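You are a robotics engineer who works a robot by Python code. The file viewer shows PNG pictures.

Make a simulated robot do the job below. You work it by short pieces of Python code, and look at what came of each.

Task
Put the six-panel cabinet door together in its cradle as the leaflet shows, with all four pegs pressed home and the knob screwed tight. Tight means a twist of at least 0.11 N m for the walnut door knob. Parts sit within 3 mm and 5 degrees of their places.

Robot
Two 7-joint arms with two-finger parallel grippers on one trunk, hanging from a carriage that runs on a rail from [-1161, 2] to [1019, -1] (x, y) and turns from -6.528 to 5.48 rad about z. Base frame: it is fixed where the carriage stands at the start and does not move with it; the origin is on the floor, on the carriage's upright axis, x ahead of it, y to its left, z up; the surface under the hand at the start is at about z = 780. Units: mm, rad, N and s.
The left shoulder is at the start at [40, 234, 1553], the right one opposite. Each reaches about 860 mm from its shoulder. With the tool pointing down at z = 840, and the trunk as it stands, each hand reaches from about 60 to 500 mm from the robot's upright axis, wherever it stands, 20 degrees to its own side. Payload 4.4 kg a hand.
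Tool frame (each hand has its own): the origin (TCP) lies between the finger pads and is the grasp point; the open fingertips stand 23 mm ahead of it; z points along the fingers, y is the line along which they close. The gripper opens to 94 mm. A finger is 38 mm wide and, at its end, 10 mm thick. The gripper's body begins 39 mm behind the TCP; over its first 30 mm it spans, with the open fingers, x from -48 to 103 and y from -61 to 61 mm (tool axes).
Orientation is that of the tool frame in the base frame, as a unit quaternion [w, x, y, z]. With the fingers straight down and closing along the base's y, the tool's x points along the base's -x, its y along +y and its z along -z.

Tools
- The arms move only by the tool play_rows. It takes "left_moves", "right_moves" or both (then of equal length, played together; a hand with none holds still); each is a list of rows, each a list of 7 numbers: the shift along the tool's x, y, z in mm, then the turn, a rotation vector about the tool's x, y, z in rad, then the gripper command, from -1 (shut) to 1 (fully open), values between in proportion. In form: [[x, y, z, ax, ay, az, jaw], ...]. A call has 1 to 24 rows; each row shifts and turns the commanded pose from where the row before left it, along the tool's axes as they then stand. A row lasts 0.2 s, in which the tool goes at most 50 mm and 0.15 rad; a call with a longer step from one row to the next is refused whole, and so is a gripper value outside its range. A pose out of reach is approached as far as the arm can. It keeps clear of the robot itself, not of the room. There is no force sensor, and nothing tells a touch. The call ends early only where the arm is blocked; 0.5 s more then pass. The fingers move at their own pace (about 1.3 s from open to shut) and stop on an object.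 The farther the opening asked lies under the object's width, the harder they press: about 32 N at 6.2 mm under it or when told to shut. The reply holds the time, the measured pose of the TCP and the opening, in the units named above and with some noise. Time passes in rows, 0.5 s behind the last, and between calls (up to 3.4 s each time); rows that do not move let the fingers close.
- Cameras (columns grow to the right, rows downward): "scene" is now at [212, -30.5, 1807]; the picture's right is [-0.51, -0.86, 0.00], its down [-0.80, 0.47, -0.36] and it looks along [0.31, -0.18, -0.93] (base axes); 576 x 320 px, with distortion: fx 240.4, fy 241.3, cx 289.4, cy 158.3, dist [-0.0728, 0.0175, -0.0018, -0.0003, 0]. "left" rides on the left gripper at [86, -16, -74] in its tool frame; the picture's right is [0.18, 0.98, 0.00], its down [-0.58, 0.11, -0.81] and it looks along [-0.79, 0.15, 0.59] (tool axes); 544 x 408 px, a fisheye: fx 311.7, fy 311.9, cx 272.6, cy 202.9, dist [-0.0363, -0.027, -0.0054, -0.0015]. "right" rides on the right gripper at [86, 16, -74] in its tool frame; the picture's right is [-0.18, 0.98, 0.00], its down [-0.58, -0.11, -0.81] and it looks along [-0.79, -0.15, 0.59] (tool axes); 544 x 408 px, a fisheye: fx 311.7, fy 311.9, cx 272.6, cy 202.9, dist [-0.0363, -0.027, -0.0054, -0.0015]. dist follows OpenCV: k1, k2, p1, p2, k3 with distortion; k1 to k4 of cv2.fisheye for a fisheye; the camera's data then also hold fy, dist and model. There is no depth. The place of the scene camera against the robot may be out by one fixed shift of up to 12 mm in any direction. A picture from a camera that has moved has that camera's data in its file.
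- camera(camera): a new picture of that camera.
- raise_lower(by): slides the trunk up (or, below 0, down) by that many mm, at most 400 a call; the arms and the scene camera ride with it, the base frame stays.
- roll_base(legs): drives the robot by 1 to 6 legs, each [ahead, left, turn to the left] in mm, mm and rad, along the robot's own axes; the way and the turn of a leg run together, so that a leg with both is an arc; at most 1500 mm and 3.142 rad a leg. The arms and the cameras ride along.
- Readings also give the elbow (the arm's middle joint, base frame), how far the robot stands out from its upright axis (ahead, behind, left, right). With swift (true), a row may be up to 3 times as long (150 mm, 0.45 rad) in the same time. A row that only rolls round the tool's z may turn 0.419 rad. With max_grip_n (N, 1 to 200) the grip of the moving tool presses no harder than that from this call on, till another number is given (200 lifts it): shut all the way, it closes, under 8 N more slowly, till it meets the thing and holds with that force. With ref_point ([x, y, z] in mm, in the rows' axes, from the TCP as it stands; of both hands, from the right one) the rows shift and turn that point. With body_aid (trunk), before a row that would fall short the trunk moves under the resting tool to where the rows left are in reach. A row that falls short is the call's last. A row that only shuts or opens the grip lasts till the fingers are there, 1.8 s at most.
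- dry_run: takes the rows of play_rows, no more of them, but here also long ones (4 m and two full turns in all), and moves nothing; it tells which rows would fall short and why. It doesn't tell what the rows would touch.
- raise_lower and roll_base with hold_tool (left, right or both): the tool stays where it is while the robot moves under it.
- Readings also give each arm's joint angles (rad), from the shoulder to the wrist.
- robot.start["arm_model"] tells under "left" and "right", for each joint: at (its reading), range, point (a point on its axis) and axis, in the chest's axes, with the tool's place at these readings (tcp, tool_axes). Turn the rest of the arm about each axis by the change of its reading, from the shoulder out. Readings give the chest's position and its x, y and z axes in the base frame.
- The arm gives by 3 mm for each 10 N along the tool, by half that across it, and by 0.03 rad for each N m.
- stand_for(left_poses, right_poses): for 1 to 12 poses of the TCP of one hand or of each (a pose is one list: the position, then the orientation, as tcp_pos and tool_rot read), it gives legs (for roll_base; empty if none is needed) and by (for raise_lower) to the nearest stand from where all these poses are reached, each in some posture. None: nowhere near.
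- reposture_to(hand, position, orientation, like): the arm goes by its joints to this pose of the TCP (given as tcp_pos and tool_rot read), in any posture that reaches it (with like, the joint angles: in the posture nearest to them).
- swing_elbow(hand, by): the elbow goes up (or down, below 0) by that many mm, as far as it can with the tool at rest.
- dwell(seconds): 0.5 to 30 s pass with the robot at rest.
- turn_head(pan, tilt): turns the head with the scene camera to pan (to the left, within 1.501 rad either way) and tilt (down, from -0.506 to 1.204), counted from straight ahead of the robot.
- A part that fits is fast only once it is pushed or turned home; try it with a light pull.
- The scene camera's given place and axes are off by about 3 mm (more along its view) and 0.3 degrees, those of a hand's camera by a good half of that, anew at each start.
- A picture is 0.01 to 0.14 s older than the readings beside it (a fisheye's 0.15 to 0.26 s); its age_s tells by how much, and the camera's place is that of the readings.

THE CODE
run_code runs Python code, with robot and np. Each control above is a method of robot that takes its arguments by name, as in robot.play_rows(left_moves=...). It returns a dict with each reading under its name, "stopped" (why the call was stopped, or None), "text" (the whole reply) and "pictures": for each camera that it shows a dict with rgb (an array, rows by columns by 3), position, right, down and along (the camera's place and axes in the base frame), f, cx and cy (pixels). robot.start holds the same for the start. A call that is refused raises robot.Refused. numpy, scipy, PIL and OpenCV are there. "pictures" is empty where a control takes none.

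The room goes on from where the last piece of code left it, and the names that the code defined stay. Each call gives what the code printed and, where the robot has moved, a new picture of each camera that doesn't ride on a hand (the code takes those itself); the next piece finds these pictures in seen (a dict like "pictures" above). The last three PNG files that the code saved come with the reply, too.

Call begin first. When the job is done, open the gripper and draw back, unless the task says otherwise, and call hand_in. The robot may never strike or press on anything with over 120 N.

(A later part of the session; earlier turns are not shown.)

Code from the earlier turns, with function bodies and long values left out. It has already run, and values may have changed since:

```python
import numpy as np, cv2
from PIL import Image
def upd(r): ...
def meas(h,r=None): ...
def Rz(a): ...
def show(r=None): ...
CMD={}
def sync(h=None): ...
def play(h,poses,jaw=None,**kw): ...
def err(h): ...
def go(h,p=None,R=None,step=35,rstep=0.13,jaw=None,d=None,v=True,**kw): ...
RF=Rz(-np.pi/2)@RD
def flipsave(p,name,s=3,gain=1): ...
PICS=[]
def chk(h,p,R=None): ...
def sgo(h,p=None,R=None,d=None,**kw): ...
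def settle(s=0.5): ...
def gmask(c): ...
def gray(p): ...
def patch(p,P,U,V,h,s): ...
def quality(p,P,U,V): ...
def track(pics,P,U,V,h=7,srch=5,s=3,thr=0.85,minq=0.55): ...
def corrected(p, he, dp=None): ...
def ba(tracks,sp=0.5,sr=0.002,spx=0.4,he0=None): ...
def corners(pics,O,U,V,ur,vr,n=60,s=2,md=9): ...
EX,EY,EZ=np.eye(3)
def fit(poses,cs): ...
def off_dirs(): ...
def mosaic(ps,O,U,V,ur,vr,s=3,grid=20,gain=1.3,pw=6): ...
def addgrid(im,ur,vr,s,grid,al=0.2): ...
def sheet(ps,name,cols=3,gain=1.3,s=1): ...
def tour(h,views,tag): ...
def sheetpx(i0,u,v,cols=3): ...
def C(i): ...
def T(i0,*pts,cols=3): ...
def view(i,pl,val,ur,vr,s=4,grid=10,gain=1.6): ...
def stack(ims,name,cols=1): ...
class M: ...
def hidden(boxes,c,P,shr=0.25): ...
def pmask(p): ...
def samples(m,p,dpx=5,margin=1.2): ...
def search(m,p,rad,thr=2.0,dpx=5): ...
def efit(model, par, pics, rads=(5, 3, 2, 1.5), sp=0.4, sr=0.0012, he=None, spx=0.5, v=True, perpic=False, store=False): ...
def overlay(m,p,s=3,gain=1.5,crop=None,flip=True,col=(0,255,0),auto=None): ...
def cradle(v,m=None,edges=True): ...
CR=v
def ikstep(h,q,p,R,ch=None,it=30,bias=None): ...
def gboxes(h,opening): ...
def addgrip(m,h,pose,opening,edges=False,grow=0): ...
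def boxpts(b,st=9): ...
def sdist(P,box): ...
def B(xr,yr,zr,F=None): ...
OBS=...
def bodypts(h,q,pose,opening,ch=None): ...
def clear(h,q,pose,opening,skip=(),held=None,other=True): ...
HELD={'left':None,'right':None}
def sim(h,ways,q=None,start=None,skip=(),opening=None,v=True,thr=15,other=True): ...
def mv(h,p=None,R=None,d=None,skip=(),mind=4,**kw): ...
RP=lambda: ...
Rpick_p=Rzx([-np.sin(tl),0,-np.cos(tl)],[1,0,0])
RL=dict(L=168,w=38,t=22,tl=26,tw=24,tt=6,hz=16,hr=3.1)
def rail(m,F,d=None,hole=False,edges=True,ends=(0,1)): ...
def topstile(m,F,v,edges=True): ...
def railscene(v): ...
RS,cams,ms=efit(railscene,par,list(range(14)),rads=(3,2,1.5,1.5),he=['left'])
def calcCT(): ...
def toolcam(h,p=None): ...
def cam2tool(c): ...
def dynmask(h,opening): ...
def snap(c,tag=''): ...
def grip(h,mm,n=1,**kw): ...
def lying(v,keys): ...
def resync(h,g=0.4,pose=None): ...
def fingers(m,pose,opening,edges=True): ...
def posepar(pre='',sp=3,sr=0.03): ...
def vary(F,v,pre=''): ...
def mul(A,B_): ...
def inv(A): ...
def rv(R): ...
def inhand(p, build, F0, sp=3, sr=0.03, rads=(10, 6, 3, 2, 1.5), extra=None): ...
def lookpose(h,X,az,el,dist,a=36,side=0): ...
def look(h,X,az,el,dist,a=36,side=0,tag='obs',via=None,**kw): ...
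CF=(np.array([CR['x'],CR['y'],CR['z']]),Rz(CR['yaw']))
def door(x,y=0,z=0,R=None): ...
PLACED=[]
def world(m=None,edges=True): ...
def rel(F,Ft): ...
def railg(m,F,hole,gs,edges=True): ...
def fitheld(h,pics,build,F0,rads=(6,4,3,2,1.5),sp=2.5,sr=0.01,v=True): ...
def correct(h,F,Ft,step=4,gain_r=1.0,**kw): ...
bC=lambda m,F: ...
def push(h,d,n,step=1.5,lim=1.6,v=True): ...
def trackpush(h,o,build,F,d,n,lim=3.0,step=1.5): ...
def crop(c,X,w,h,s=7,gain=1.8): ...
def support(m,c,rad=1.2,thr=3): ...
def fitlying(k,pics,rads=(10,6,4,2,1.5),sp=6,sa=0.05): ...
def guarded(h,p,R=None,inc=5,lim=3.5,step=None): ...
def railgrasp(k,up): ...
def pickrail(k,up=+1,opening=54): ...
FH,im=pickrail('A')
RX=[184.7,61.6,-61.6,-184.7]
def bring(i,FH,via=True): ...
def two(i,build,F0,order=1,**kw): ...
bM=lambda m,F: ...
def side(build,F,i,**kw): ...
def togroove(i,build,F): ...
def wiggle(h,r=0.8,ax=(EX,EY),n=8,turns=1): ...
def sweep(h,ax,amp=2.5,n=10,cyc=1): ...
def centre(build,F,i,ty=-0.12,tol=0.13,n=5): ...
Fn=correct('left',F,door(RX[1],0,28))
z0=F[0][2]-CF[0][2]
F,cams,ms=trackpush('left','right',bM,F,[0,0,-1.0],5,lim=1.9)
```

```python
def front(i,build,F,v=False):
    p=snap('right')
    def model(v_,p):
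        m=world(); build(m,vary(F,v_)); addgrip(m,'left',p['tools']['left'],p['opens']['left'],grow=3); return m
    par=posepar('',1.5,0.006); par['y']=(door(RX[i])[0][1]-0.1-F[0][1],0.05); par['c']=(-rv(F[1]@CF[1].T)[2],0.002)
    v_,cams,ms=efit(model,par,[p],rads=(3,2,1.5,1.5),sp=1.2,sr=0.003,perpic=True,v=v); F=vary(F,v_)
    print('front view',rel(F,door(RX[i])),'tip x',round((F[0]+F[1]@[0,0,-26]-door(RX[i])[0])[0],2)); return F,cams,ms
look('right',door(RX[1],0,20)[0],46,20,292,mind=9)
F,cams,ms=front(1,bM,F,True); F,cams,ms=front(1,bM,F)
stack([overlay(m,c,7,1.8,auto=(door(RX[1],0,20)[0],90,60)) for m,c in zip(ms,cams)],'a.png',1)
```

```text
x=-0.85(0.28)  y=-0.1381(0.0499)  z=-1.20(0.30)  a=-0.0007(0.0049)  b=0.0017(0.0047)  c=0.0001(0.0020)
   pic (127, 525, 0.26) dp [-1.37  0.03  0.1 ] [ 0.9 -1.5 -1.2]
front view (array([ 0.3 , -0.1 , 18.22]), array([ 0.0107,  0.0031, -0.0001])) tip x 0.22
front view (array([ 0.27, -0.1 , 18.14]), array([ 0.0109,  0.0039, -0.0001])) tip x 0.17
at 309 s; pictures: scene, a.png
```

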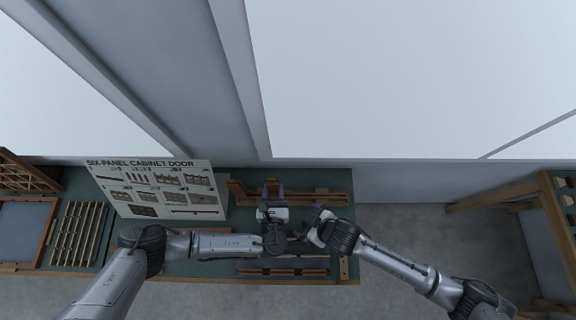

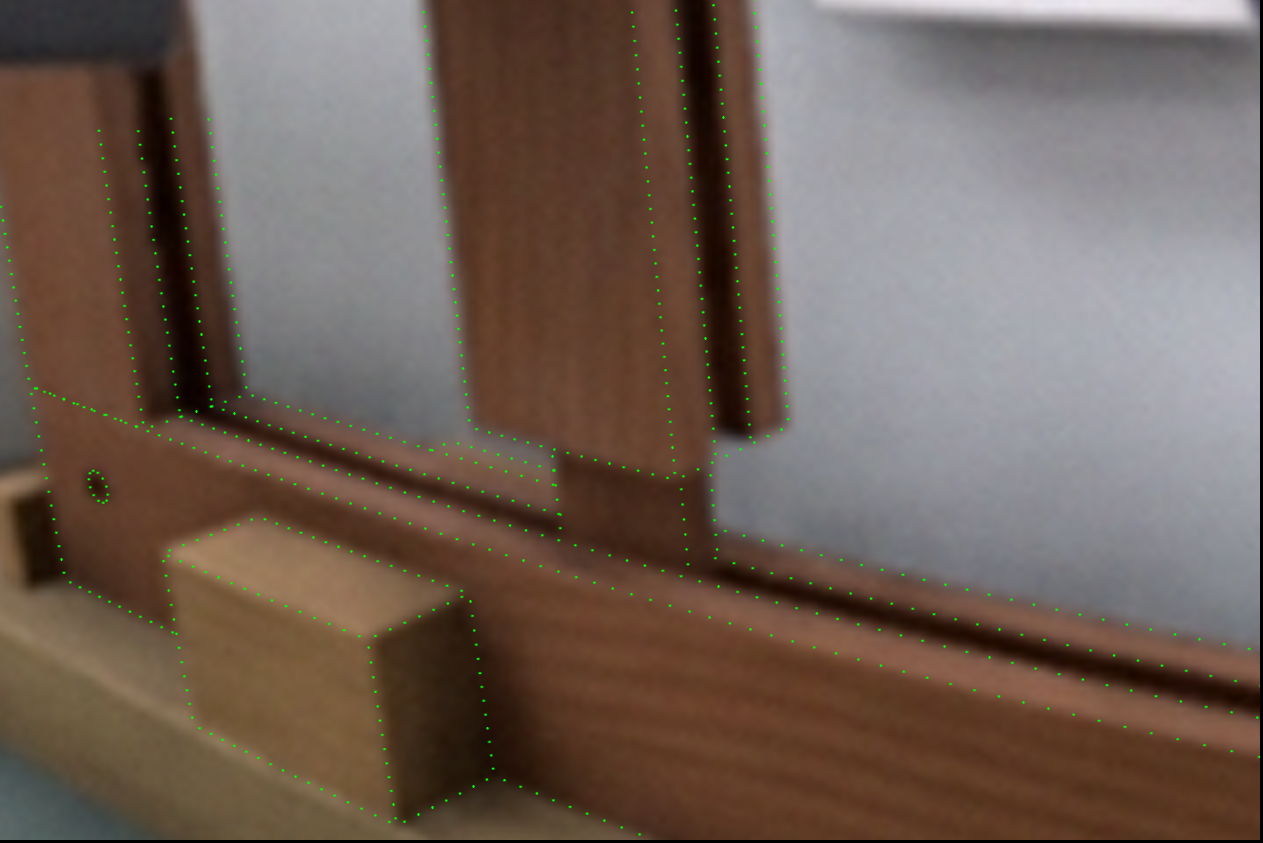

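```python
sim('left',[(CMD['left'][0]+[0,0,-22],CMD['left'][1])],thr=25)
F,cams,ms=trackpush('left','right',bM,F,[0,0,-1.2],4,lim=2.2)
if F[0][2]-CF[0][2]<15.5:
    look('right',door(RX[1],0,20)[0],60,22,280,mind=9)
    F,cams,ms=trackpush('left','right',bM,F,[0,0,-2.5],8,lim=2.8)
stack([overlay(m,c,7,1.8,auto=(door(RX[1],0,20)[0],90,60)) for m,c in zip(ms,cams)],'a.png',1)
```

```text
-> [ 320. -400.  949.] q [ 0.52  0.33 -1.78  1.45 -0.93 -1.45 -1.09] e 0.0 {'held-cradle': 5.7, 'held-blockL': 2.7, 'held-stile': -7.9, 'other': 13.2}
0 cmd 1.2 read [ 0.7 -0.3 -1.8] seen [62.3 -0.8 17.5] [ 0.011  0.005 -0.   ] lag 0.5 rot [-0.003  0.001  0.003]
1 cmd 2.4 read [ 0.7 -0.3 -2. ] seen [62.5 -0.7 16.8] [ 0.011  0.005 -0.   ] lag 1.0 rot [-0.003  0.001  0.003]
2 cmd 3.6 read [ 0.6 -0.3 -2. ] seen [62.5 -0.9 16.5] [ 0.011  0.005 -0.   ] lag 1.9 rot [-0.003  0.001  0.003]
3 cmd 4.8 read [ 0.6 -0.3 -2. ] seen [62.7 -1.1 16.3] [ 0.011  0.005 -0.   ] lag 2.9 rot [-0.003  0.001  0.003]
at 310 s; pictures: scene, a.png
```

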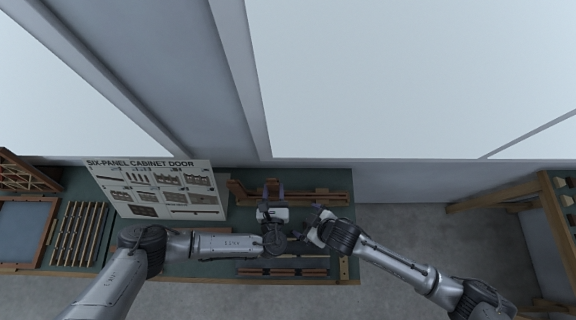

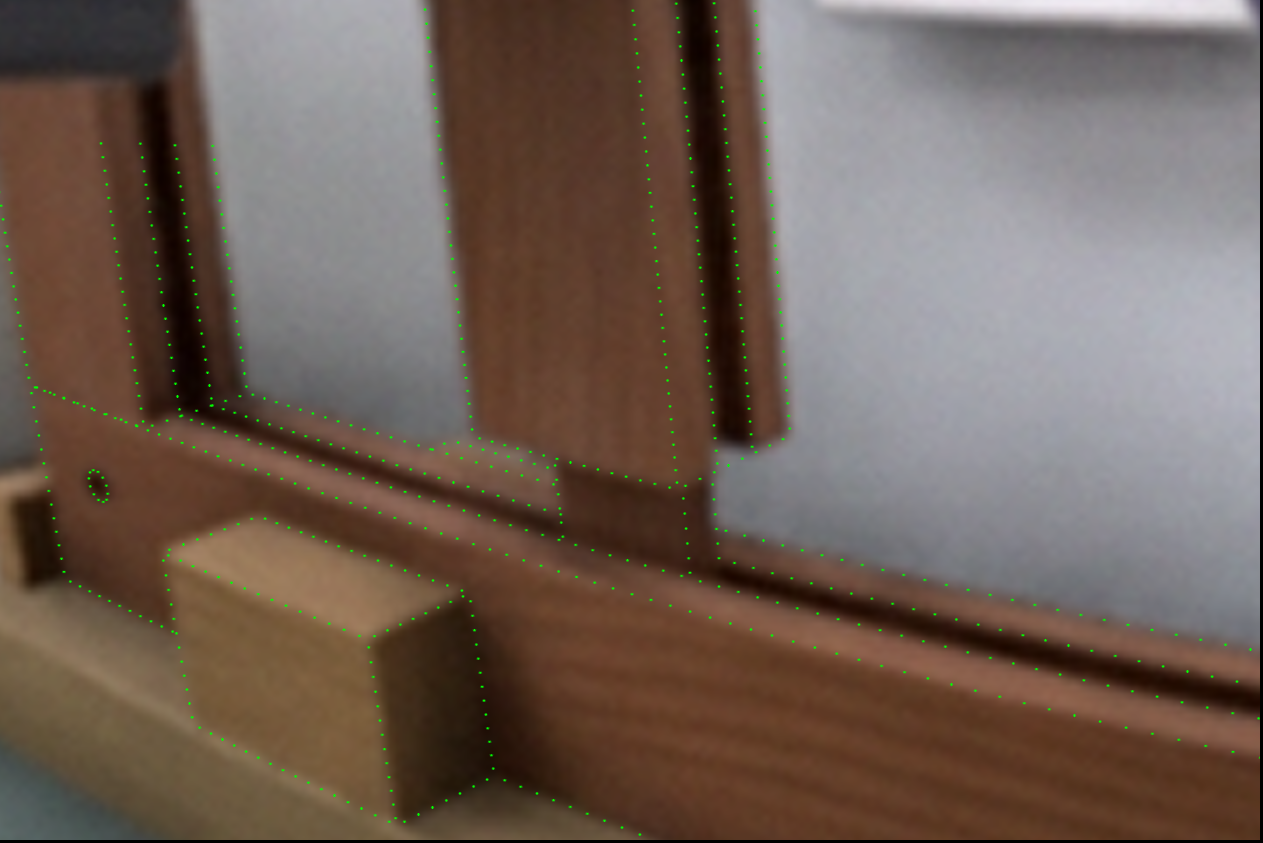

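```python
F,cams,ms=front(1,bM,(F[0]+[-0.8,0.8,0.5],F[1]))
def peck(h,ax,offs,up=4.5,down=None,u=-EZ,gainlim=1.0,probe=None):
    p0,R0=CMD[h]; m0=meas(h)[0]; ax=np.array(ax,float); u=np.array(u,float)
    for o in offs:
        o=o*ax if np.isscalar(o) else np.array(o,float)@ax
        c=CMD[h][0]; play(h,[(c-u*up/2,R0),(c-u*up,R0),(p0+o-u*up,R0),(p0+o-u*up,R0),(p0+o-u*up*2/3,R0),(p0+o-u*up/3,R0),(p0+o,R0),(p0+o,R0)])
        adv=(meas(h)[0]-m0)@u; print('off',np.round(o,2),'advance',round(adv,1),'read',np.round(meas(h)[0]-m0,1))
        if probe: probe()
        if adv>gainlim: return True,adv
    return False,adv
def pr():
    global F
    F,_,_=front(1,bM,F)
ok,adv=peck('left',EX,[0.5,-0.5,1.0,-1.0],up=4.0,probe=pr)
```

```text
front view (array([ 0.24, -0.1 , 16.76]), array([ 0.0116,  0.0061, -0.0001])) tip x 0.08
off [0.5 0.  0. ] advance 0.0 read [ 0.2 -0.1  0. ]
front view (array([ 0.15, -0.1 , 16.66]), array([ 0.0121,  0.007 , -0.0001])) tip x -0.03
off [-0.5 -0.  -0. ] advance 0.0 read [-0.2 -0.2  0. ]
front view (array([-0.07, -0.1 , 16.81]), array([ 0.0135,  0.0069, -0.    ])) tip x -0.25
off [1. 0. 0.] advance 3.3 read [ 0.7  0.1 -3.3]
front view (array([ 1.12, -0.1 , 14.22]), array([ 0.0121,  0.0084, -0.0002])) tip x 0.9
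at 315 s; pictures: scene
```

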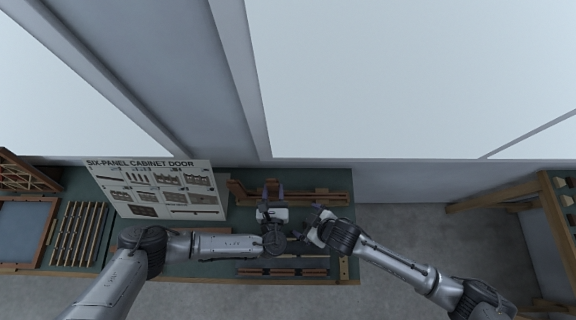

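```python
def seat(i,build,F):
    look('right',door(RX[i],0,20)[0],60,22,280,mind=9)
    F,cams,ms=trackpush('left','right',build,F,[0,0,-2.5],9,lim=2.2)
    return F,cams,ms
def release(i,build,hole,gs):
    go('left',d=[0,0,2],step=1); grip('left',60); HELD['left']=None
    go('left',d=[0,55,10],step=15); settle()
    o1=snap('right'); o3=snap('left')
    F,cams,ms=fitheld('left',[o1,o3],build,door(RX[i]),sp=1,rads=(3,2,1.5,1.5)); print(rel(F,door(RX[i])))
    PLACED.append(lambda m,e:railg(m,door(RX[i]),hole,gs,e)); OBS['rail%d'%i]=B((-19,19),(-11,11),(0,195),door(RX[i]))
    stack([overlay(m,c,3,1.8,auto=(door(RX[i],0,40)[0],130,120)) for m,c in zip(ms,cams)],'a.png',2)
F,cams,ms=seat(1,bM,F)
assert F[0][2]-CF[0][2]<1.8
release(1,bM,False,(-1,1))
```

```text
0 cmd 2.5 read [ 1.2  1.  -3.5] seen [63.  -0.3 11.2] [ 0.012  0.009 -0.   ] lag -0.5 rot [-0.001  0.001  0.001]
1 cmd 5.0 read [ 0.5  0.1 -5.8] seen [63.  -0.4  8.9] [ 0.012  0.009 -0.   ] lag -0.3 rot [-0.002  0.002  0.002]
2 cmd 7.5 read [-0.4 -0.7 -6.7] seen [62.8 -0.3  7.2] [ 0.012  0.009 -0.   ] lag 0.4 rot [-0.001  0.001  0.001]
3 cmd 10.0 read [  0.5   0.7 -10. ] seen [63.  -0.5  4.3] [ 0.012  0.009 -0.   ] lag 0.1 rot [-0.001  0.001  0.005]
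4 cmd 12.5 read [ -0.1   0.1 -12.7] seen [63.1 -0.4  1.7] [ 0.011  0.01  -0.   ] lag 0.0 rot [-0.003  0.001  0.003]
5 cmd 15.0 read [ -0.5   0.3 -13.1] seen [63.1 -0.5  1.3] [0.01  0.011 0.   ] lag 2.0 rot [-0.004 -0.002  0.002]
6 cmd 17.5 read [ -0.6   1.5 -13.9] seen [63.2 -0.6  0.6] [0.01  0.011 0.001] lag 3.9 rot [-0.009 -0.003  0.004]
left cmd [ 321.2 -400.   950.2] err [-1.2  1.5  2.9] [-0.005 -0.001  0.003] open 37.6
left opening 59.4 err [-1.4  0.9  2.3] [ 0.002 -0.002  0.006]
left cmd [ 321.2 -345.   960.2] err [-0.6  1.4  2.2] [ 0.003 -0.001  0.003] open 59.4
x=0.23(0.23)  y=0.23(0.26)  z=-0.59(0.61)  a=0.0020(0.0033)  b=-0.0009(0.0021)  c=-0.0014(0.0063)
   pic (145, 434, 0.22) dp [-0.9   0.89  1.2 ] [ 1.9 -3.2  0.7]
   pic (146, 550, 0.18) dp [ 1.25 -0.54  1.02] [-0.9 -1.6 -0.2]
(array([ 0.23,  0.23, -0.59]), array([ 0.002 , -0.0009, -0.0014]))
at 325 s; pictures: scene, a.png
```

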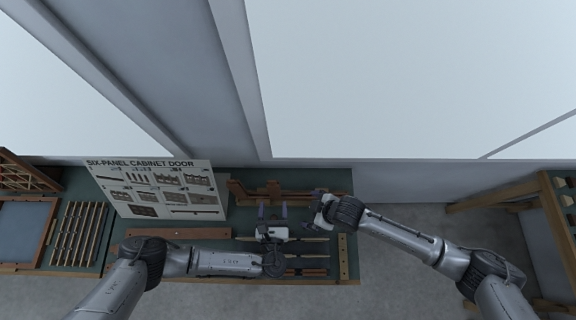

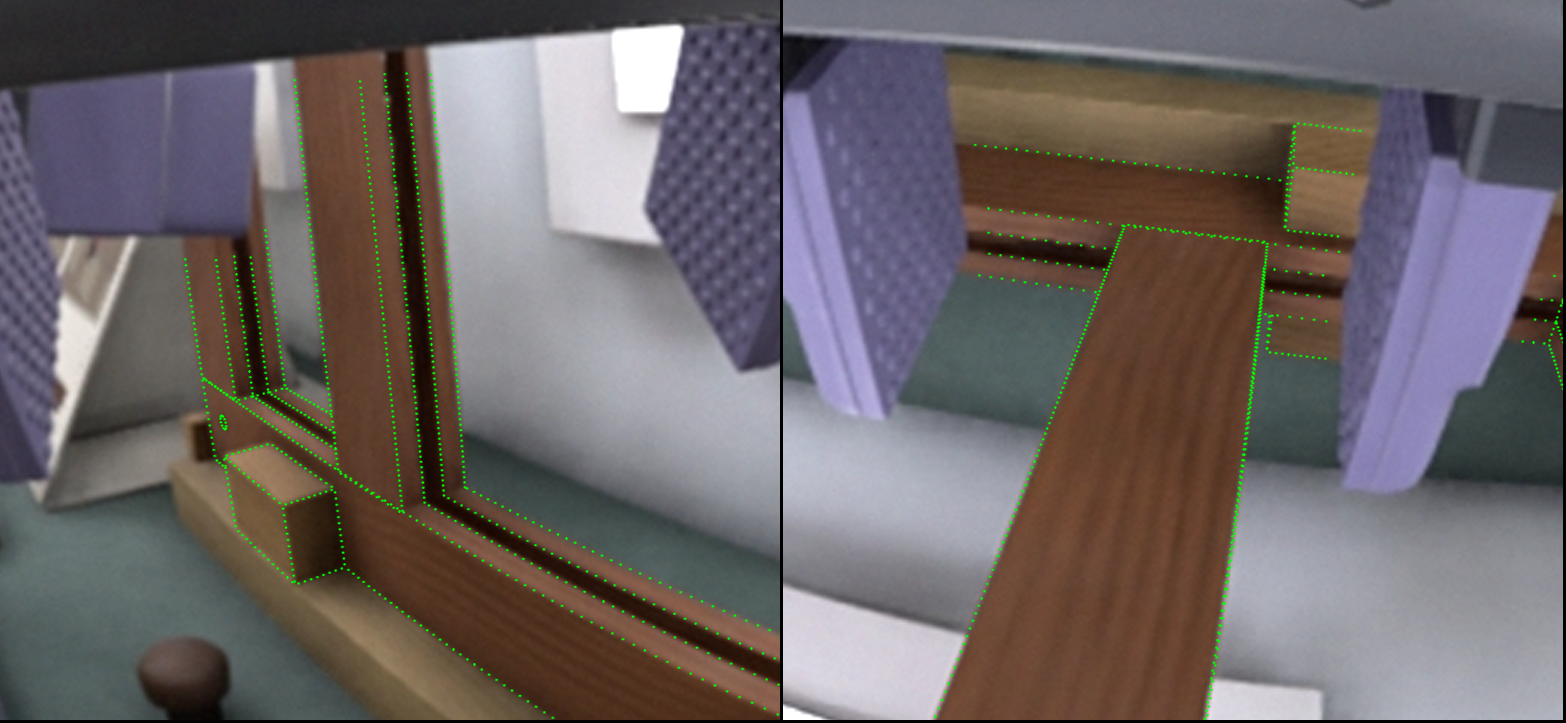

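```python
src=open('lib4.py').read()
s0=src[src.index('def search'):src.index('def efit')]
s1=s0.replace("im=p['rgb'].astype(np.float32)","im=((p['rgb'].astype(np.float32)/255)**GAM[0]).astype(np.float32)")
s1=s1.replace("g=np.linalg.norm(gaussian_filter1d(v,2.0,axis=1,order=1),axis=2)*4",
 "g=np.linalg.norm(gaussian_filter1d(v,2.0,axis=1,order=1),axis=2)*4; lv=np.maximum(gaussian_filter1d(v.mean(2),5.0,axis=1),1e-4); fac=255/GAM[0]*lv**(1/GAM[0]-1)")
s1=s1.replace("sc=np.sqrt(g)*pk","sc=np.sqrt(g*fac)*pk").replace("ok=(sc.max(1)>0)&(gm>thr)","gm=gm*fac[r,j]; ok=(sc.max(1)>0)&(gm>thr)").replace("den<-1e-9,den,-1e-9","den<-1e-14,den,-1e-14")
GAM=[1.0]; exec(s1); open('lib4b.py','w').write(s1)
for g in [1.0,1.6,2.2]:
    GAM[0]=g
    for pid in [127,93,92]:
        p=PICS[pid]; F0=door(RX[1],0,18.2 if pid==127 else 23.9)
        def model(v_,p):
            m=cradle(CR); railg(m,door(RX[0]),True,(-1,)); d=dict(RL); d['w']=38+v_['dw']; d['t']=22+v_['dw']; d['tw']=24+v_['dw']; d['tt']=6+v_['dw']
            rail(m,vary(F0,v_),d); addgrip(m,'left',p['tools']['left'],p['opens']['left'],grow=3); return m
        par=posepar('',1.5,0.006); par['dw']=(0,1); par['c']=(0,.002)
        if pid!=92: par['y']=(0 if pid==127 else -0.6,.05)
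        else: par['x']=(0,.3)
        v_,cams,ms=efit(model,par,[p],rads=(3,2,1.5,1.5),sp=1.2,sr=0.003,perpic=True,v=False)
        print(g,pid,{k:round(float(x),3) for k,x in v_.items()})
mv('right',[60,-330,1000],RF); resync('right')
```

```text
1.0 127 {'x': -0.061, 'y': -0.0, 'z': 0.064, 'a': 0.002, 'b': -0.001, 'c': 0.0, 'dw': -0.538}
1.0 93 {'x': -0.548, 'y': -0.601, 'z': -0.112, 'a': -0.001, 'b': 0.001, 'c': 0.0, 'dw': -0.481}
1.0 92 {'x': -0.009, 'y': -0.472, 'z': -0.199, 'a': -0.002, 'b': 0.0, 'c': -0.0, 'dw': -0.213}
1.6 127 {'x': -0.046, 'y': -0.0, 'z': 0.178, 'a': 0.002, 'b': -0.001, 'c': 0.0, 'dw': -0.282}
1.6 93 {'x': -0.511, 'y': -0.601, 'z': -0.039, 'a': -0.001, 'b': 0.001, 'c': 0.0, 'dw': -0.236}
1.6 92 {'x': -0.013, 'y': -0.481, 'z': -0.309, 'a': -0.002, 'b': 0.0, 'c': 0.0, 'dw': -0.032}
2.2 127 {'x': -0.01, 'y': -0.0, 'z': 0.294, 'a': 0.001, 'b': -0.001, 'c': 0.0, 'dw': -0.078}
2.2 93 {'x': -0.479, 'y': -0.6, 'z': 0.1, 'a': -0.001, 'b': 0.001, 'c': 0.0, 'dw': -0.045}
2.2 92 {'x': -0.013, 'y': -0.455, 'z': -0.366, 'a': -0.002, 'b': 0.0, 'c': 0.0, 'dw': 0.102}
right cmd [  60. -330. 1000.] err [0.7 1.2 0.2] [ 0.001 -0.001 -0.003] open 94.3
at 327 s; pictures: scene
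```

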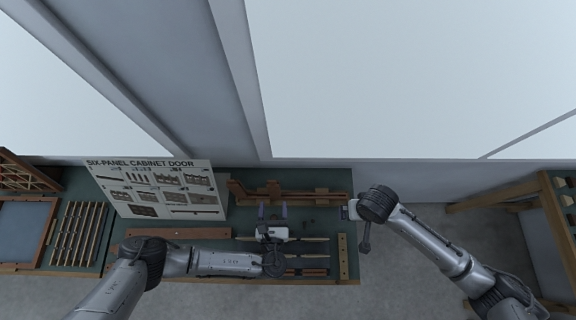

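```python
GAM[0]=2.2
sds=dict(x=1,y=1,z=1,yaw=.003,L=1,t=.5,g=.5,w=1,hx=.7,hz=1,hr=.5,b0=1,b1=1,by=1,bz=1,gl=1)
def cr2(v):
    m=cradle(v); F=(np.array([v['x'],v['y'],v['z']]),Rz(v['yaw']))
    return m
v,cams,ms=efit(cr2,{k:(CR[k],sds[k]) for k in sds},[16,17,18,19,20,24,25,26,27,28,29,30,35],rads=(3,2,1.5,1.5),he=['right'],sp=0.6,sr=0.0015)
CRn=v
par={k:(RS[k],1 if abs(RS[k])>1 else .005) for k in RS}
RS2,cams,ms=efit(railscene,par,list(range(14)),rads=(2,1.5,1.5),he=['left'],sp=0.5,sr=0.0015)
```

```text
x=258.24(0.26)  y=-417.43(0.27)  z=850.93(0.35)  yaw=-0.0011(0.0007)  L=406.38(0.52)  t=21.86(0.07)  g=7.26(0.07)  w=39.58(0.12)  hx=184.34(0.24)  hz=15.36(0.13)  hr=3.27(0.06)  b0=85.30(0.12)  b1=134.66(0.17)  by=29.66(0.06)  bz=-8.53(0.07)  gl=197.09(0.27)
   pic (16, 333, 0.16) dp [-1.02 -0.06  0.05] [ 0.2  1.  -0.9]
   pic (17, 305, 0.14) dp [0.12 0.09 0.63] [-0.3 -0.6 -0.5]
   pic (18, 400, 0.16) dp [ 0.22  0.61 -0.58] [ 1.5 -0.6  0.4]
   pic (19, 298, 0.16) dp [ 1.06 -0.64 -0.12] [-0.6 -1.4  0.1]
   pic (20, 242, 0.14) dp [ 0.31 -0.15 -0.29] [ 0.3 -0.8 -0.1]
   pic (24, 330, 0.16) dp [-0.36  0.75 -0.23] [0.9 0.2 0.3]
   pic (25, 301, 0.17) dp [-0.02 -1.09  0.1 ] [-1.   0.6  0.3]
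   pic (26, 420, 0.15) dp [0.47 0.14 0.49] [-0.  -0.4 -0.6]
   pic (27, 343, 0.16) dp [-0.31 -0.13  0.28] [-0.3  1.  -0.7]
   pic (28, 287, 0.14) dp [-0.11 -1.2   0.07] [-1.3  0.1  0.1]
   pic (29, 228, 0.17) dp [ 0.03  0.45 -0.05] [0.8 0.4 0.7]
   pic (30, 267, 0.14) dp [-0.51  0.48 -0.31] [0.8 0.5 0.3]
   pic (35, 171, 0.2) dp [-0.01  0.58 -0.23] [ 1.  -0.7 -0.3]
right [2.4278, 2.3952, -1.9329, 0.0008, 0.0019, -0.0026] [0.4071, 0.4481, 0.3602, 0.0014, 0.0012, 0.0008]
z=791.28(0.70)  L=167.87(0.23)  w=37.64(0.06)  t=21.96(0.09)  tl=26.10(0.06)  tw=23.50(0.06)  tt=5.88(0.10)  hz=16.28(0.05)  hr=3.62(0.03)  Sx=687.67(0.24)  Sy=-258.35(0.22)  Sa=0.0353(0.0013)  SL=407.22(0.56)  sw=39.61(0.09)  shx=184.80(0.26)  shz=15.89(0.09)  Ax=518.71(0.34)  Ay=-148.27(0.34)  Aa=-0.0006(0.0013)  Bx=754.10(0.24)  By=-148.36(0.24)  Ba=0.0000(0.0013)  Cx=518.59(0.33)  Cy=-214.28(0.32)  Ca=-0.0006(0.0013)  Dx=754.00(0.22)  Dy=-214.43(0.22)  Da=-0.0002(0.0013)
   pic (0, 547, 0.09) dp [ 0.01 -0.21  0.03] [0.4 1.5 1.6]
   pic (1, 760, 0.09) dp [-0.04 -0.16  0.29] [0.  0.  0.3]
   pic (2, 627, 0.09) dp [-0.08 -0.25  0.56] [-0.4 -0.9 -0.5]
   pic (3, 701, 0.08) dp [-0.13  0.28  0.4 ] [-0.5 -0.1 -0.4]
   pic (4, 415, 0.12) dp [ 0.64 -0.08 -0.61] [0.6 0.1 0.7]
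   pic (5, 372, 0.14) dp [-0.47 -0.35 -0.18] [-0.2  0.1  1.3]
   pic (6, 385, 0.17) dp [-0.18  0.17  0.6 ] [ 1.4 -0.2  0.5]
   pic (7, 306, 0.09) dp [ 0.45 -0.02 -0.37] [-0.2 -0.9 -1.1]
   pic (8, 445, 0.08) dp [ 0.4   0.48 -0.58] [ 1.3 -0.5 -1.7]
   pic (9, 489, 0.07) dp [ 0.1  -0.14  0.15] [-0.7  0.  -1.3]
   pic (10, 390, 0.09) dp [-0.47  0.31  0.46] [-0.3  1.1 -0.3]
   pic (11, 352, 0.1) dp [ 0.24 -0.12 -0.1 ] [-0.2 -0.7  0.5]
   pic (12, 698, 0.1) dp [-0.34  0.09 -0.56] [ 0.5  0.5 -0. ]
   pic (13, 506, 0.08) dp [-0.23  0.   -0.13] [0.1 1.  0.3]
left [2.0274, -0.3814, -3.6171, -0.0027, 0.0013, -0.0008] [0.2741, 0.5624, 0.5067, 0.0008, 0.0011, 0.0009]
at 327 s; pictures: none, as the robot has not moved
```

```python
s2=s1.replace("GAM[0]","GAM[p['cam']]"); GAM={'left':1.3,'right':1.9,'scene':1.5}; exec(s2); open('lib4b.py','w').write(s2)
mv('left',[450,-270,1030]); resync('left')
mv('left',[650,-210,980],Rpick_p); resync('left')
FH,im=pickrail('D',+1,47); Image.fromarray(im).save('b.png')
```

```text
left cmd [ 450. -270. 1030.] err [-0.3  1.3  1. ] [0.004 0.    0.002] open 59.4
left cmd [ 650. -210.  980.] err [-0.6 -0.1 -0.4] [-0.001  0.007  0.006] open 59.4
left cmd [ 859.  -214.6  930. ] err [-1.9 -0.5  0.7] [-0.001 -0.001 -0.007] open 59.4
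left opening 47.6 err [-0.7 -0.2  0.4] [-0.    -0.    -0.004]
left cmd [ 859.  -214.6  850. ] err [1.4 0.7 0.4] [-0.     0.002 -0.004] open 47.6
x=-0.16(0.57)  y=0.06(0.20)  a=-0.0013(0.0018)
   pic (147, 281, 0.15) dp [ 0.41  1.47 -0.02] [ 2.2 -0.1  1.1]
D [ 753.823 -214.433   -0.002] support [(0.9631901840490797, 163)]
true tool - cmd [ 0.62 -0.37 -0.27] [ 0.0011 -0.0006 -0.0059]
left at [ 858.8 -214.6  809. ] err [ 1.  -0.8  1.2] [-0.002  0.001  0.004]
left opening 37.5 err [ 0.7 -0.9  1.1] [-0.002  0.001  0.004]
x=-0.47(0.15)  y=-0.20(0.35)  z=0.31(0.59)  a=0.0017(0.0051)  b=-0.0017(0.0034)  c=0.0028(0.0020)
   pic (148, 69, 0.14) dp [ 0. -0.  0.] [-0. -0.  0.]
at 344 s; pictures: scene, pick.png, b.png
```

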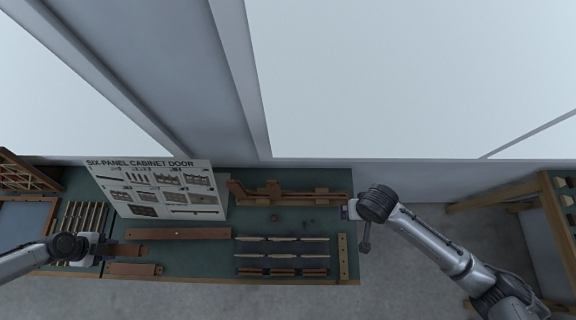

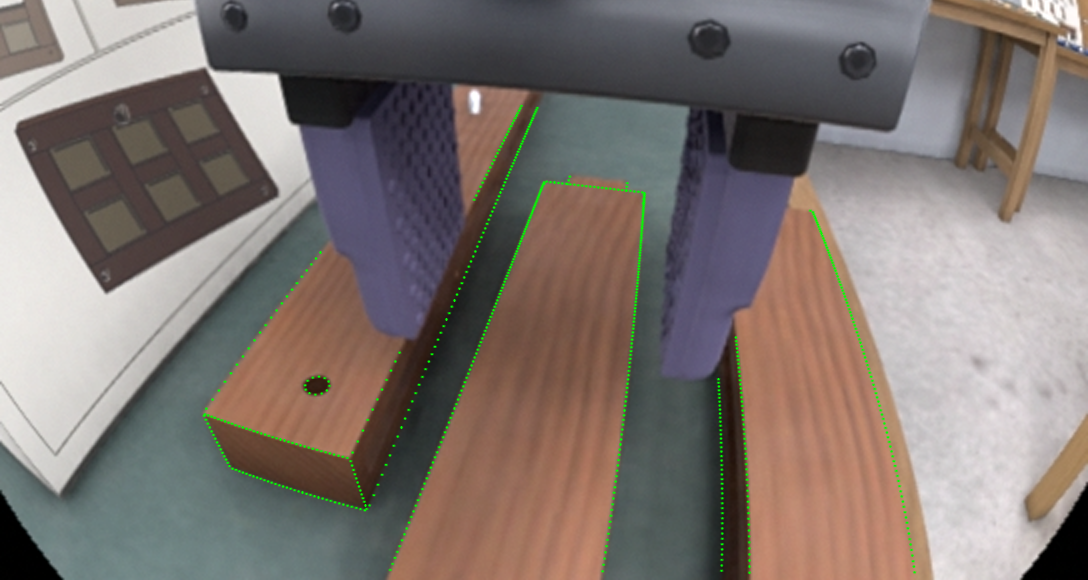

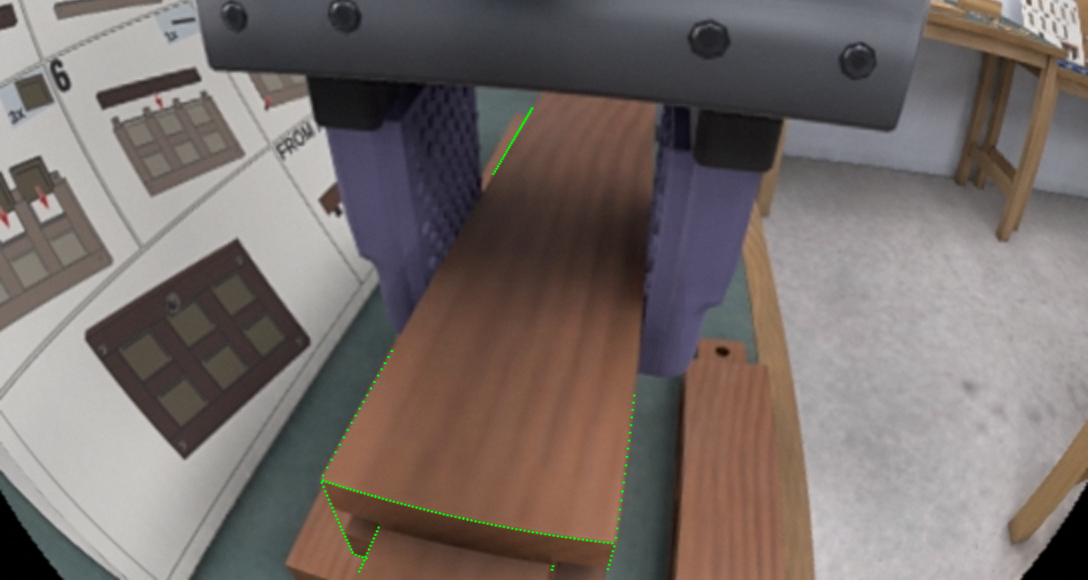

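```python
tp=mul(door(RX[2],0,36),inv(FH))
mv('left',[700,-200,1010]); resync('left',0.3)
mv('left',[500,-280,1040],tp[1]); resync('left',0.3)
r=upd(robot.roll_base(legs=[[0,-120,0]])); sync(); show()
bring(2,FH,via=False)
F=two(2,bM,mul(CMD['left'],FH),-1)
```

```text
left cmd [ 700. -200. 1010.] err [1.2 0.2 1.2] [-0.004 -0.001  0.004] open 37.5
left cmd [ 500. -280. 1040.] err [ 0.  -0.3 -0.2] [-0.003 -0.001 -0.002] open 37.5
left [381.9, -280.1, 1039.9] [0.457, 0.542, -0.54, 0.454] open 37.5 q [0.438, 0.908, -1.873, 2.068, -1.166, -1.567, -1.1] elb [662.3, -135.6, 1241.0]
right [-58.6, -329.3, 999.9] [0.001, 0.707, 0.707, 0.001] open 94.3 q [0.161, 0.679, -0.801, 2.03, 0.581, -1.611, 0.897] elb [-303.4, -112.6, 1173.6]
base [147.7, -4.2, -1.566] chest [147.8, -1.4, 1473.2] out [382.0, 94.0, 585.0, 534.0] t 351.1 stopped None
left cmd [ 196.4 -399.5  991.9] err [-2.   0.8  1. ] [-0.001  0.001 -0.001] open 37.5
left [194.4, -398.7, 992.9] [-0.457, -0.541, 0.541, -0.453] open 37.5 q [0.508, 0.374, -1.703, 1.614, -0.941, -1.464, -1.229] elb [488.8, -209.3, 1159.3]
right [-58.9, -329.4, 999.9] [0.001, 0.707, 0.707, 0.001] open 94.3 q [0.161, 0.679, -0.801, 2.028, 0.581, -1.611, 0.897] elb [-303.9, -111.9, 1176.1]
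base [148.8, -3.2, -1.56] chest [146.8, 0.6, 1473.7] out [425.0, 94.0, 411.0, 533.0] t 354.9 stopped None
x=-2.52(0.30)  y=-0.89(0.17)  z=1.97(0.24)  a=-0.0013(0.0034)  b=0.0030(0.0052)  c=0.0074(0.0042)
   pic (149, 509, 0.2) dp [-2.06 -0.15  0.77] [ 1.2 -2.2  1.3]
   pic (150, 261, 0.27) dp [-0.89  0.14  0.1 ] [ 1.  -1.4  0.6]
shoulder (array([-2.52, -0.89, 37.97]), array([-0.0013,  0.003 ,  0.0074])) tip [-2.6  -0.92 11.97]
at 360 s; pictures: scene, a.png
```

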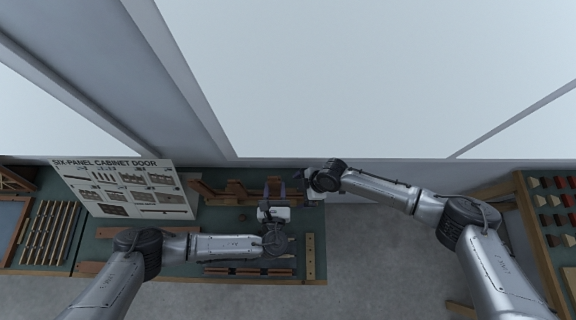

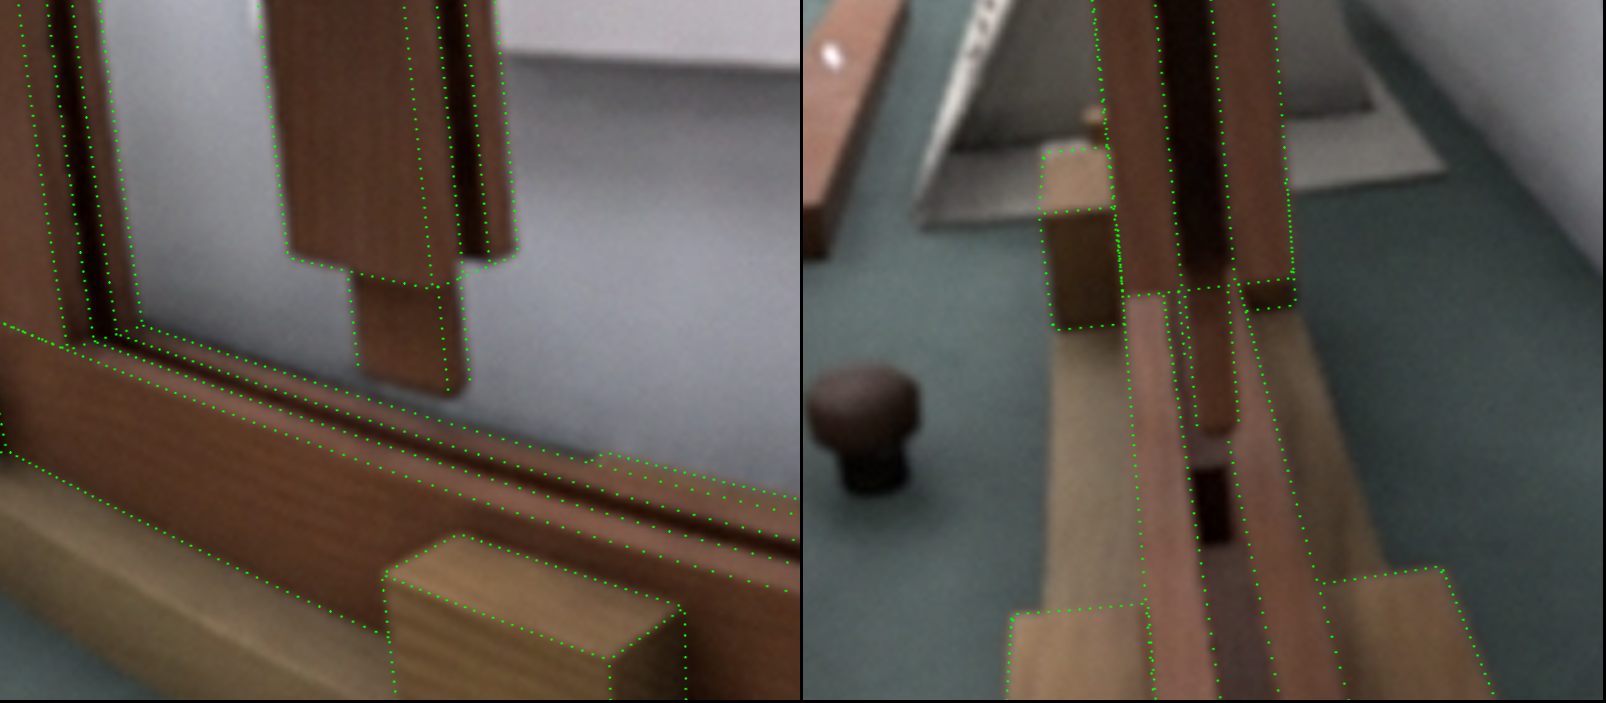

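```python
def hz(F): return F[0][2]-CF[0][2]
def groove(i,build,F,xb=0.3):
    Fn=correct('left',F,door(RX[i]+xb,0,32),gain_r=0.6); go('left',d=[0,0,-4],step=2,v=False); settle()
    F=side(build,(Fn[0]+[0,0,-4],Fn[1]),i)
    F=centre(build,F,i,ty=-0.05,tol=0.2,n=3)
    F,cams,ms=trackpush('left','right',build,F,[0,0,-(hz(F)-21.3)/3],3,lim=3.5)
    if hz(F)>23:
        ty=(CF[1].T@(F[0]+F[1]@[0,0,-26]-door(RX[i])[0]))[1]; s=-np.sign(ty); print('caught, tip y',ty)
        ok,adv=peck('left',EY,[s*0.4,s*0.8,s*1.2,-s*0.4,-s*0.8,s*1.6,-s*1.2],up=4.2,gainlim=1.2); F=side(build,(F[0]+[0,0,-adv],F[1]),i)
    return F
def mortise(i,build,F,xb=0.5):
    assert hz(F)<23
    m0=meas('left')[0]; go('left',d=[0,0,20.3-hz(F)],step=1.5,v=False); F=(F[0]+[0,0,(meas('left')[0]-m0)[2]],F[1])
    look('right',door(RX[i],0,20)[0],46,20,292,mind=9); F,cams,ms=front(i,build,F)
    for k in range(2):
        dx=xb-(F[0]+F[1]@[0,0,-26]-door(RX[i])[0])[0]
        if abs(dx)<0.25: break
        go('left',d=[dx,0,0],v=False); F,cams,ms=front(i,build,(F[0]+[dx*.6,0,0],F[1]))
    for k in range(3):
        m0=meas('left')[0]; go('left',d=[0,0,-1.8],step=1,v=False); F,cams,ms=front(i,build,(F[0]+[0,0,(meas('left')[0]-m0)[2]],F[1]))
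    if hz(F)>16:
        tx=(F[0]+F[1]@[0,0,-26]-door(RX[i])[0])[0]; s=np.sign(xb-tx); print('caught, tip x',tx)
        ok,adv=peck('left',EX,[s*0.5,s*1.0,-s*0.5,-s*1.0,s*1.5,-s*1.5],up=4.2,gainlim=1.2); F,cams,ms=front(i,build,(F[0]+[0,0,-adv],F[1]))
    stack([overlay(m,c,7,1.8,auto=(door(RX[i],0,20)[0],90,60)) for m,c in zip(ms,cams)],'a.png',1)
    return F
F=groove(2,bM,F)
F=mortise(2,bM,F)
```

```text
left cmd [ 199.1 -398.7  986. ] err [-1.3  0.8  0.1] [-0.004  0.001 -0.001] open 37.5
side view (array([ 0.04,  0.58, 27.85]), array([0.0004, 0.0009, 0.0032]))
  tip [0.02 0.59 1.85]
side view (array([-0.09,  0.49, 27.94]), array([0.0009, 0.0008, 0.0037]))
  tip [-0.11  0.52  1.94]
side view (array([-0.21, -0.54, 27.89]), array([0.0008, 0.0007, 0.0037]))
  tip [-0.23 -0.52  1.89]
side view (array([-0.28, -0.57, 27.94]), array([0.0007, 0.0007, 0.0032]))
0 cmd 2.2 read [ 0.2 -0.4 -2.1] seen [-61.7  -0.5  26.3] [-0.     0.001  0.003] lag 0.5 rot [-0.003  0.003 -0.004]
1 cmd 4.4 read [-0.8 -0.8 -3.8] seen [-61.6  -0.5  25. ] [-0.001  0.001  0.002] lag 1.5 rot [-0.004  0.002 -0.005]
2 cmd 6.6 read [-1.1 -0.5 -3.9] seen [-62.   -0.   24.3] [-0.002  0.001  0.002] lag 3.0 rot [-0.004 -0.001 -0.001]
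caught, tip y -0.15818134747744225
off [0.  0.4 0. ] advance 0.0 read [ 0.3 -0.1  0. ]
off [0.  0.8 0. ] advance 1.4 read [ 1.2  1.2 -1.4]
side view (array([-0.74,  0.66, 22.23]), array([-0.0013,  0.0003,  0.0011]))
front view (array([-4.19, -0.11, 18.7 ]), array([ 0.0023, -0.0033,  0.0002])) tip x -4.1
front view (array([ 2.14, -0.09, 18.73]), array([ 0.0009, -0.0008, -0.0003])) tip x 2.16
front view (array([ 2.76, -0.1 , 19.04]), array([-0.0042,  0.0052, -0.0003])) tip x 2.62
front view (array([ 2.53, -0.1 , 19.06]), array([-0.0048,  0.0065, -0.0002])) tip x 2.36
front view (array([ 1.79, -0.1 , 17.77]), array([-0.0052,  0.0085, -0.0003])) tip x 1.57
front view (array([ 1.26, -0.1 , 17.05]), array([-0.0056,  0.0091, -0.0003])) tip x 1.02
caught, tip x 1.0196127105961352
off [-0.5 -0.  -0. ] advance 0.0 read [0.1 0.1 0. ]
off [-1. -0. -0.] advance 0.1 read [-0.5  0.2 -0.1]
off [0.5 0.  0. ] advance 0.0 read [0.4 0.2 0. ]
off [1. 0. 0.] advance 0.5 read [ 1.7  0.1 -0.5]
off [-1.5 -0.  -0. ] advance 1.3 read [ 0.2 -0.3 -1.3]
front view (array([ 1.51, -0.1 , 16.6 ]), array([-0.0049,  0.0088, -0.0002])) tip x 1.28
at 383 s; pictures: scene, a.png
```

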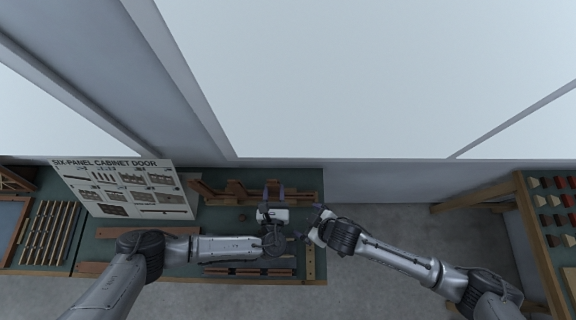

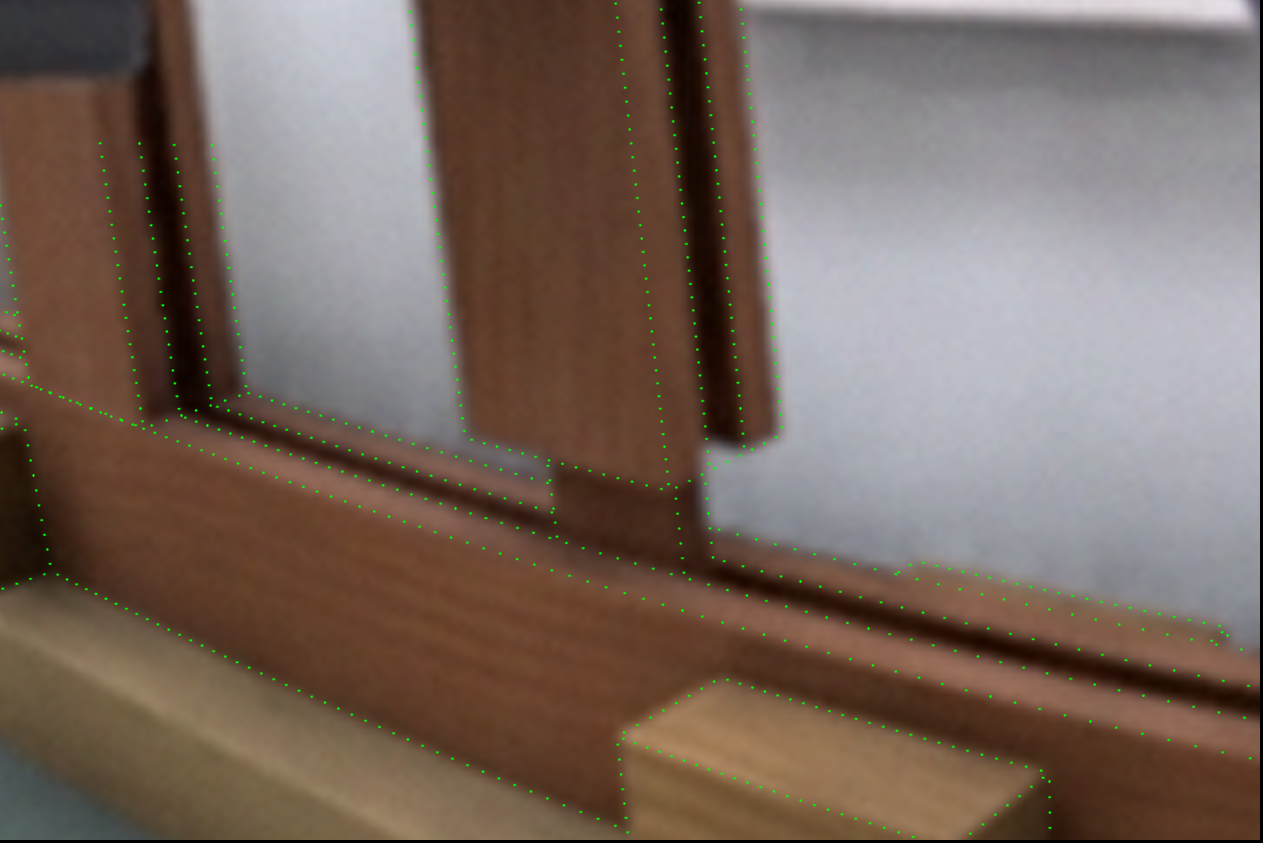

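```python
def front(i,build,F,v=False,wide=False):
    p=snap('right')
    def model(v_,p):
        m=world(); build(m,vary(F,v_)); addgrip(m,'left',p['tools']['left'],p['opens']['left'],grow=3); return m
    par=posepar('',1.5,0.006); par['y']=(door(RX[i])[0][1]-0.1-F[0][1],0.05); par['c']=(-rv(F[1]@CF[1].T)[2],0.002)
    v_,cams,ms=efit(model,par,[p],rads=(7,5,4,3,2,1.5,1.5),sp=1.5,sr=0.003,perpic=True,v=v); F=vary(F,v_)
    m=M(); build(m,F); m.box=ms[0].box
    print('front view',rel(F,door(RX[i])),'tip x',round((F[0]+F[1]@[0,0,-26]-door(RX[i])[0])[0],2),'support',np.round(support(m,cams[0],1.0),2),np.round(support(ms[0],cams[0],1.0),2)); return F,cams,ms
def mortise2(i,build,F,xb=0.4):
    for k in range(3):
        dx=xb-(F[0]+F[1]@[0,0,-26]-door(RX[i])[0])[0]
        if abs(dx)<0.25: break
        assert abs(dx)<3
        go('left',d=[dx*0.8,0,0],v=False); F,cams,ms=front(i,build,(F[0]+[dx*.5,0,0],F[1]))
    n=int(np.ceil((hz(F)-14.3)/1.8)); dz=(hz(F)-14.3)/n
    for k in range(n):
        m0=meas('left')[0]; go('left',d=[0,0,-dz],step=1,v=False); F,cams,ms=front(i,build,(F[0]+[0,0,(meas('left')[0]-m0)[2]],F[1]))
    if hz(F)>15.9:
        tx=(F[0]+F[1]@[0,0,-26]-door(RX[i])[0])[0]; s=np.sign(xb-tx); print('caught, tip x',tx)
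        ok,adv=peck('left',EX,[s*0.5,s*1.0,-s*0.5,-s*1.0,s*1.5,-s*1.5],up=5,gainlim=1.4); F,cams,ms=front(i,build,(F[0]+[0,0,-adv],F[1]))
    stack([overlay(m,c,7,1.8,auto=(door(RX[i],0,20)[0],90,60)) for m,c in zip(ms,cams)],'a.png',1)
    return F
print(err('left')); go('left',d=[0,0,5.5],step=2); F,cams,ms=front(2,bM,(F[0]+[0,0,2.5],F[1]))
F=mortise2(2,bM,F)
```

```text
(array([-2.1,  0.9,  2.8]), array([-0.008,  0.002, -0.003]))
left cmd [ 200.6 -398.5  973.5] err [-0.9  0.5  0.7] [-0.002 -0.001 -0.001] open 37.5
front view (array([ 2.31, -0.1 , 18.39]), array([-0.0049,  0.009 , -0.0001])) tip x 2.08 support [  0.9 178. ] [  0.94 783.  ]
front view (array([ 2.4 , -0.1 , 19.02]), array([-0.0026,  0.0071, -0.0001])) tip x 2.22 support [  0.93 175.  ] [  0.95 779.  ]
front view (array([ 1.77, -0.1 , 18.95]), array([-0.    ,  0.0049, -0.0002])) tip x 1.64 support [  0.86 176.  ] [  0.93 777.  ]
front view (array([ 0.51, -0.1 , 18.89]), array([ 0.0006,  0.0046, -0.0002])) tip x 0.39 support [  0.89 174.  ] [  0.93 773.  ]
front view (array([ 0.12, -0.1 , 16.7 ]), array([ 0.0011,  0.0045, -0.0002])) tip x 0.0 support [  0.88 171.  ] [  0.94 762.  ]
front view (array([-0.03, -0.1 , 16.96]), array([ 0.0009,  0.0048, -0.0002])) tip x -0.15 support [  0.92 170.  ] [  0.95 759.  ]
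front view (array([ 0.12, -0.1 , 16.54]), array([ 0.0006,  0.0048, -0.0002])) tip x -0.0 support [  0.9 171. ] [  0.95 762.  ]
caught, tip x -0.0009650751155731996
off [0.5 0.  0. ] advance 0.1 read [ 0.3  0.2 -0.1]
off [1. 0. 0.] advance 0.0 read [ 0.4 -0.1  0. ]
off [-0.5 -0.  -0. ] advance -0.3 read [-1.1  0.8  0.3]
off [-1. -0. -0.] advance -3.3 read [-2.8  0.8  3.3]
off [1.5 0.  0. ] advance -0.9 read [-0.4  0.6  0.9]
off [-1.5 -0.  -0. ] advance -3.2 read [-1.   0.1  3.2]
front view (array([-1.89, -0.1 , 19.14]), array([ 0.0023,  0.0032, -0.0002])) tip x -1.98 support [  0.9 176. ] [  0.94 776.  ]
at 398 s; pictures: scene, a.png
```

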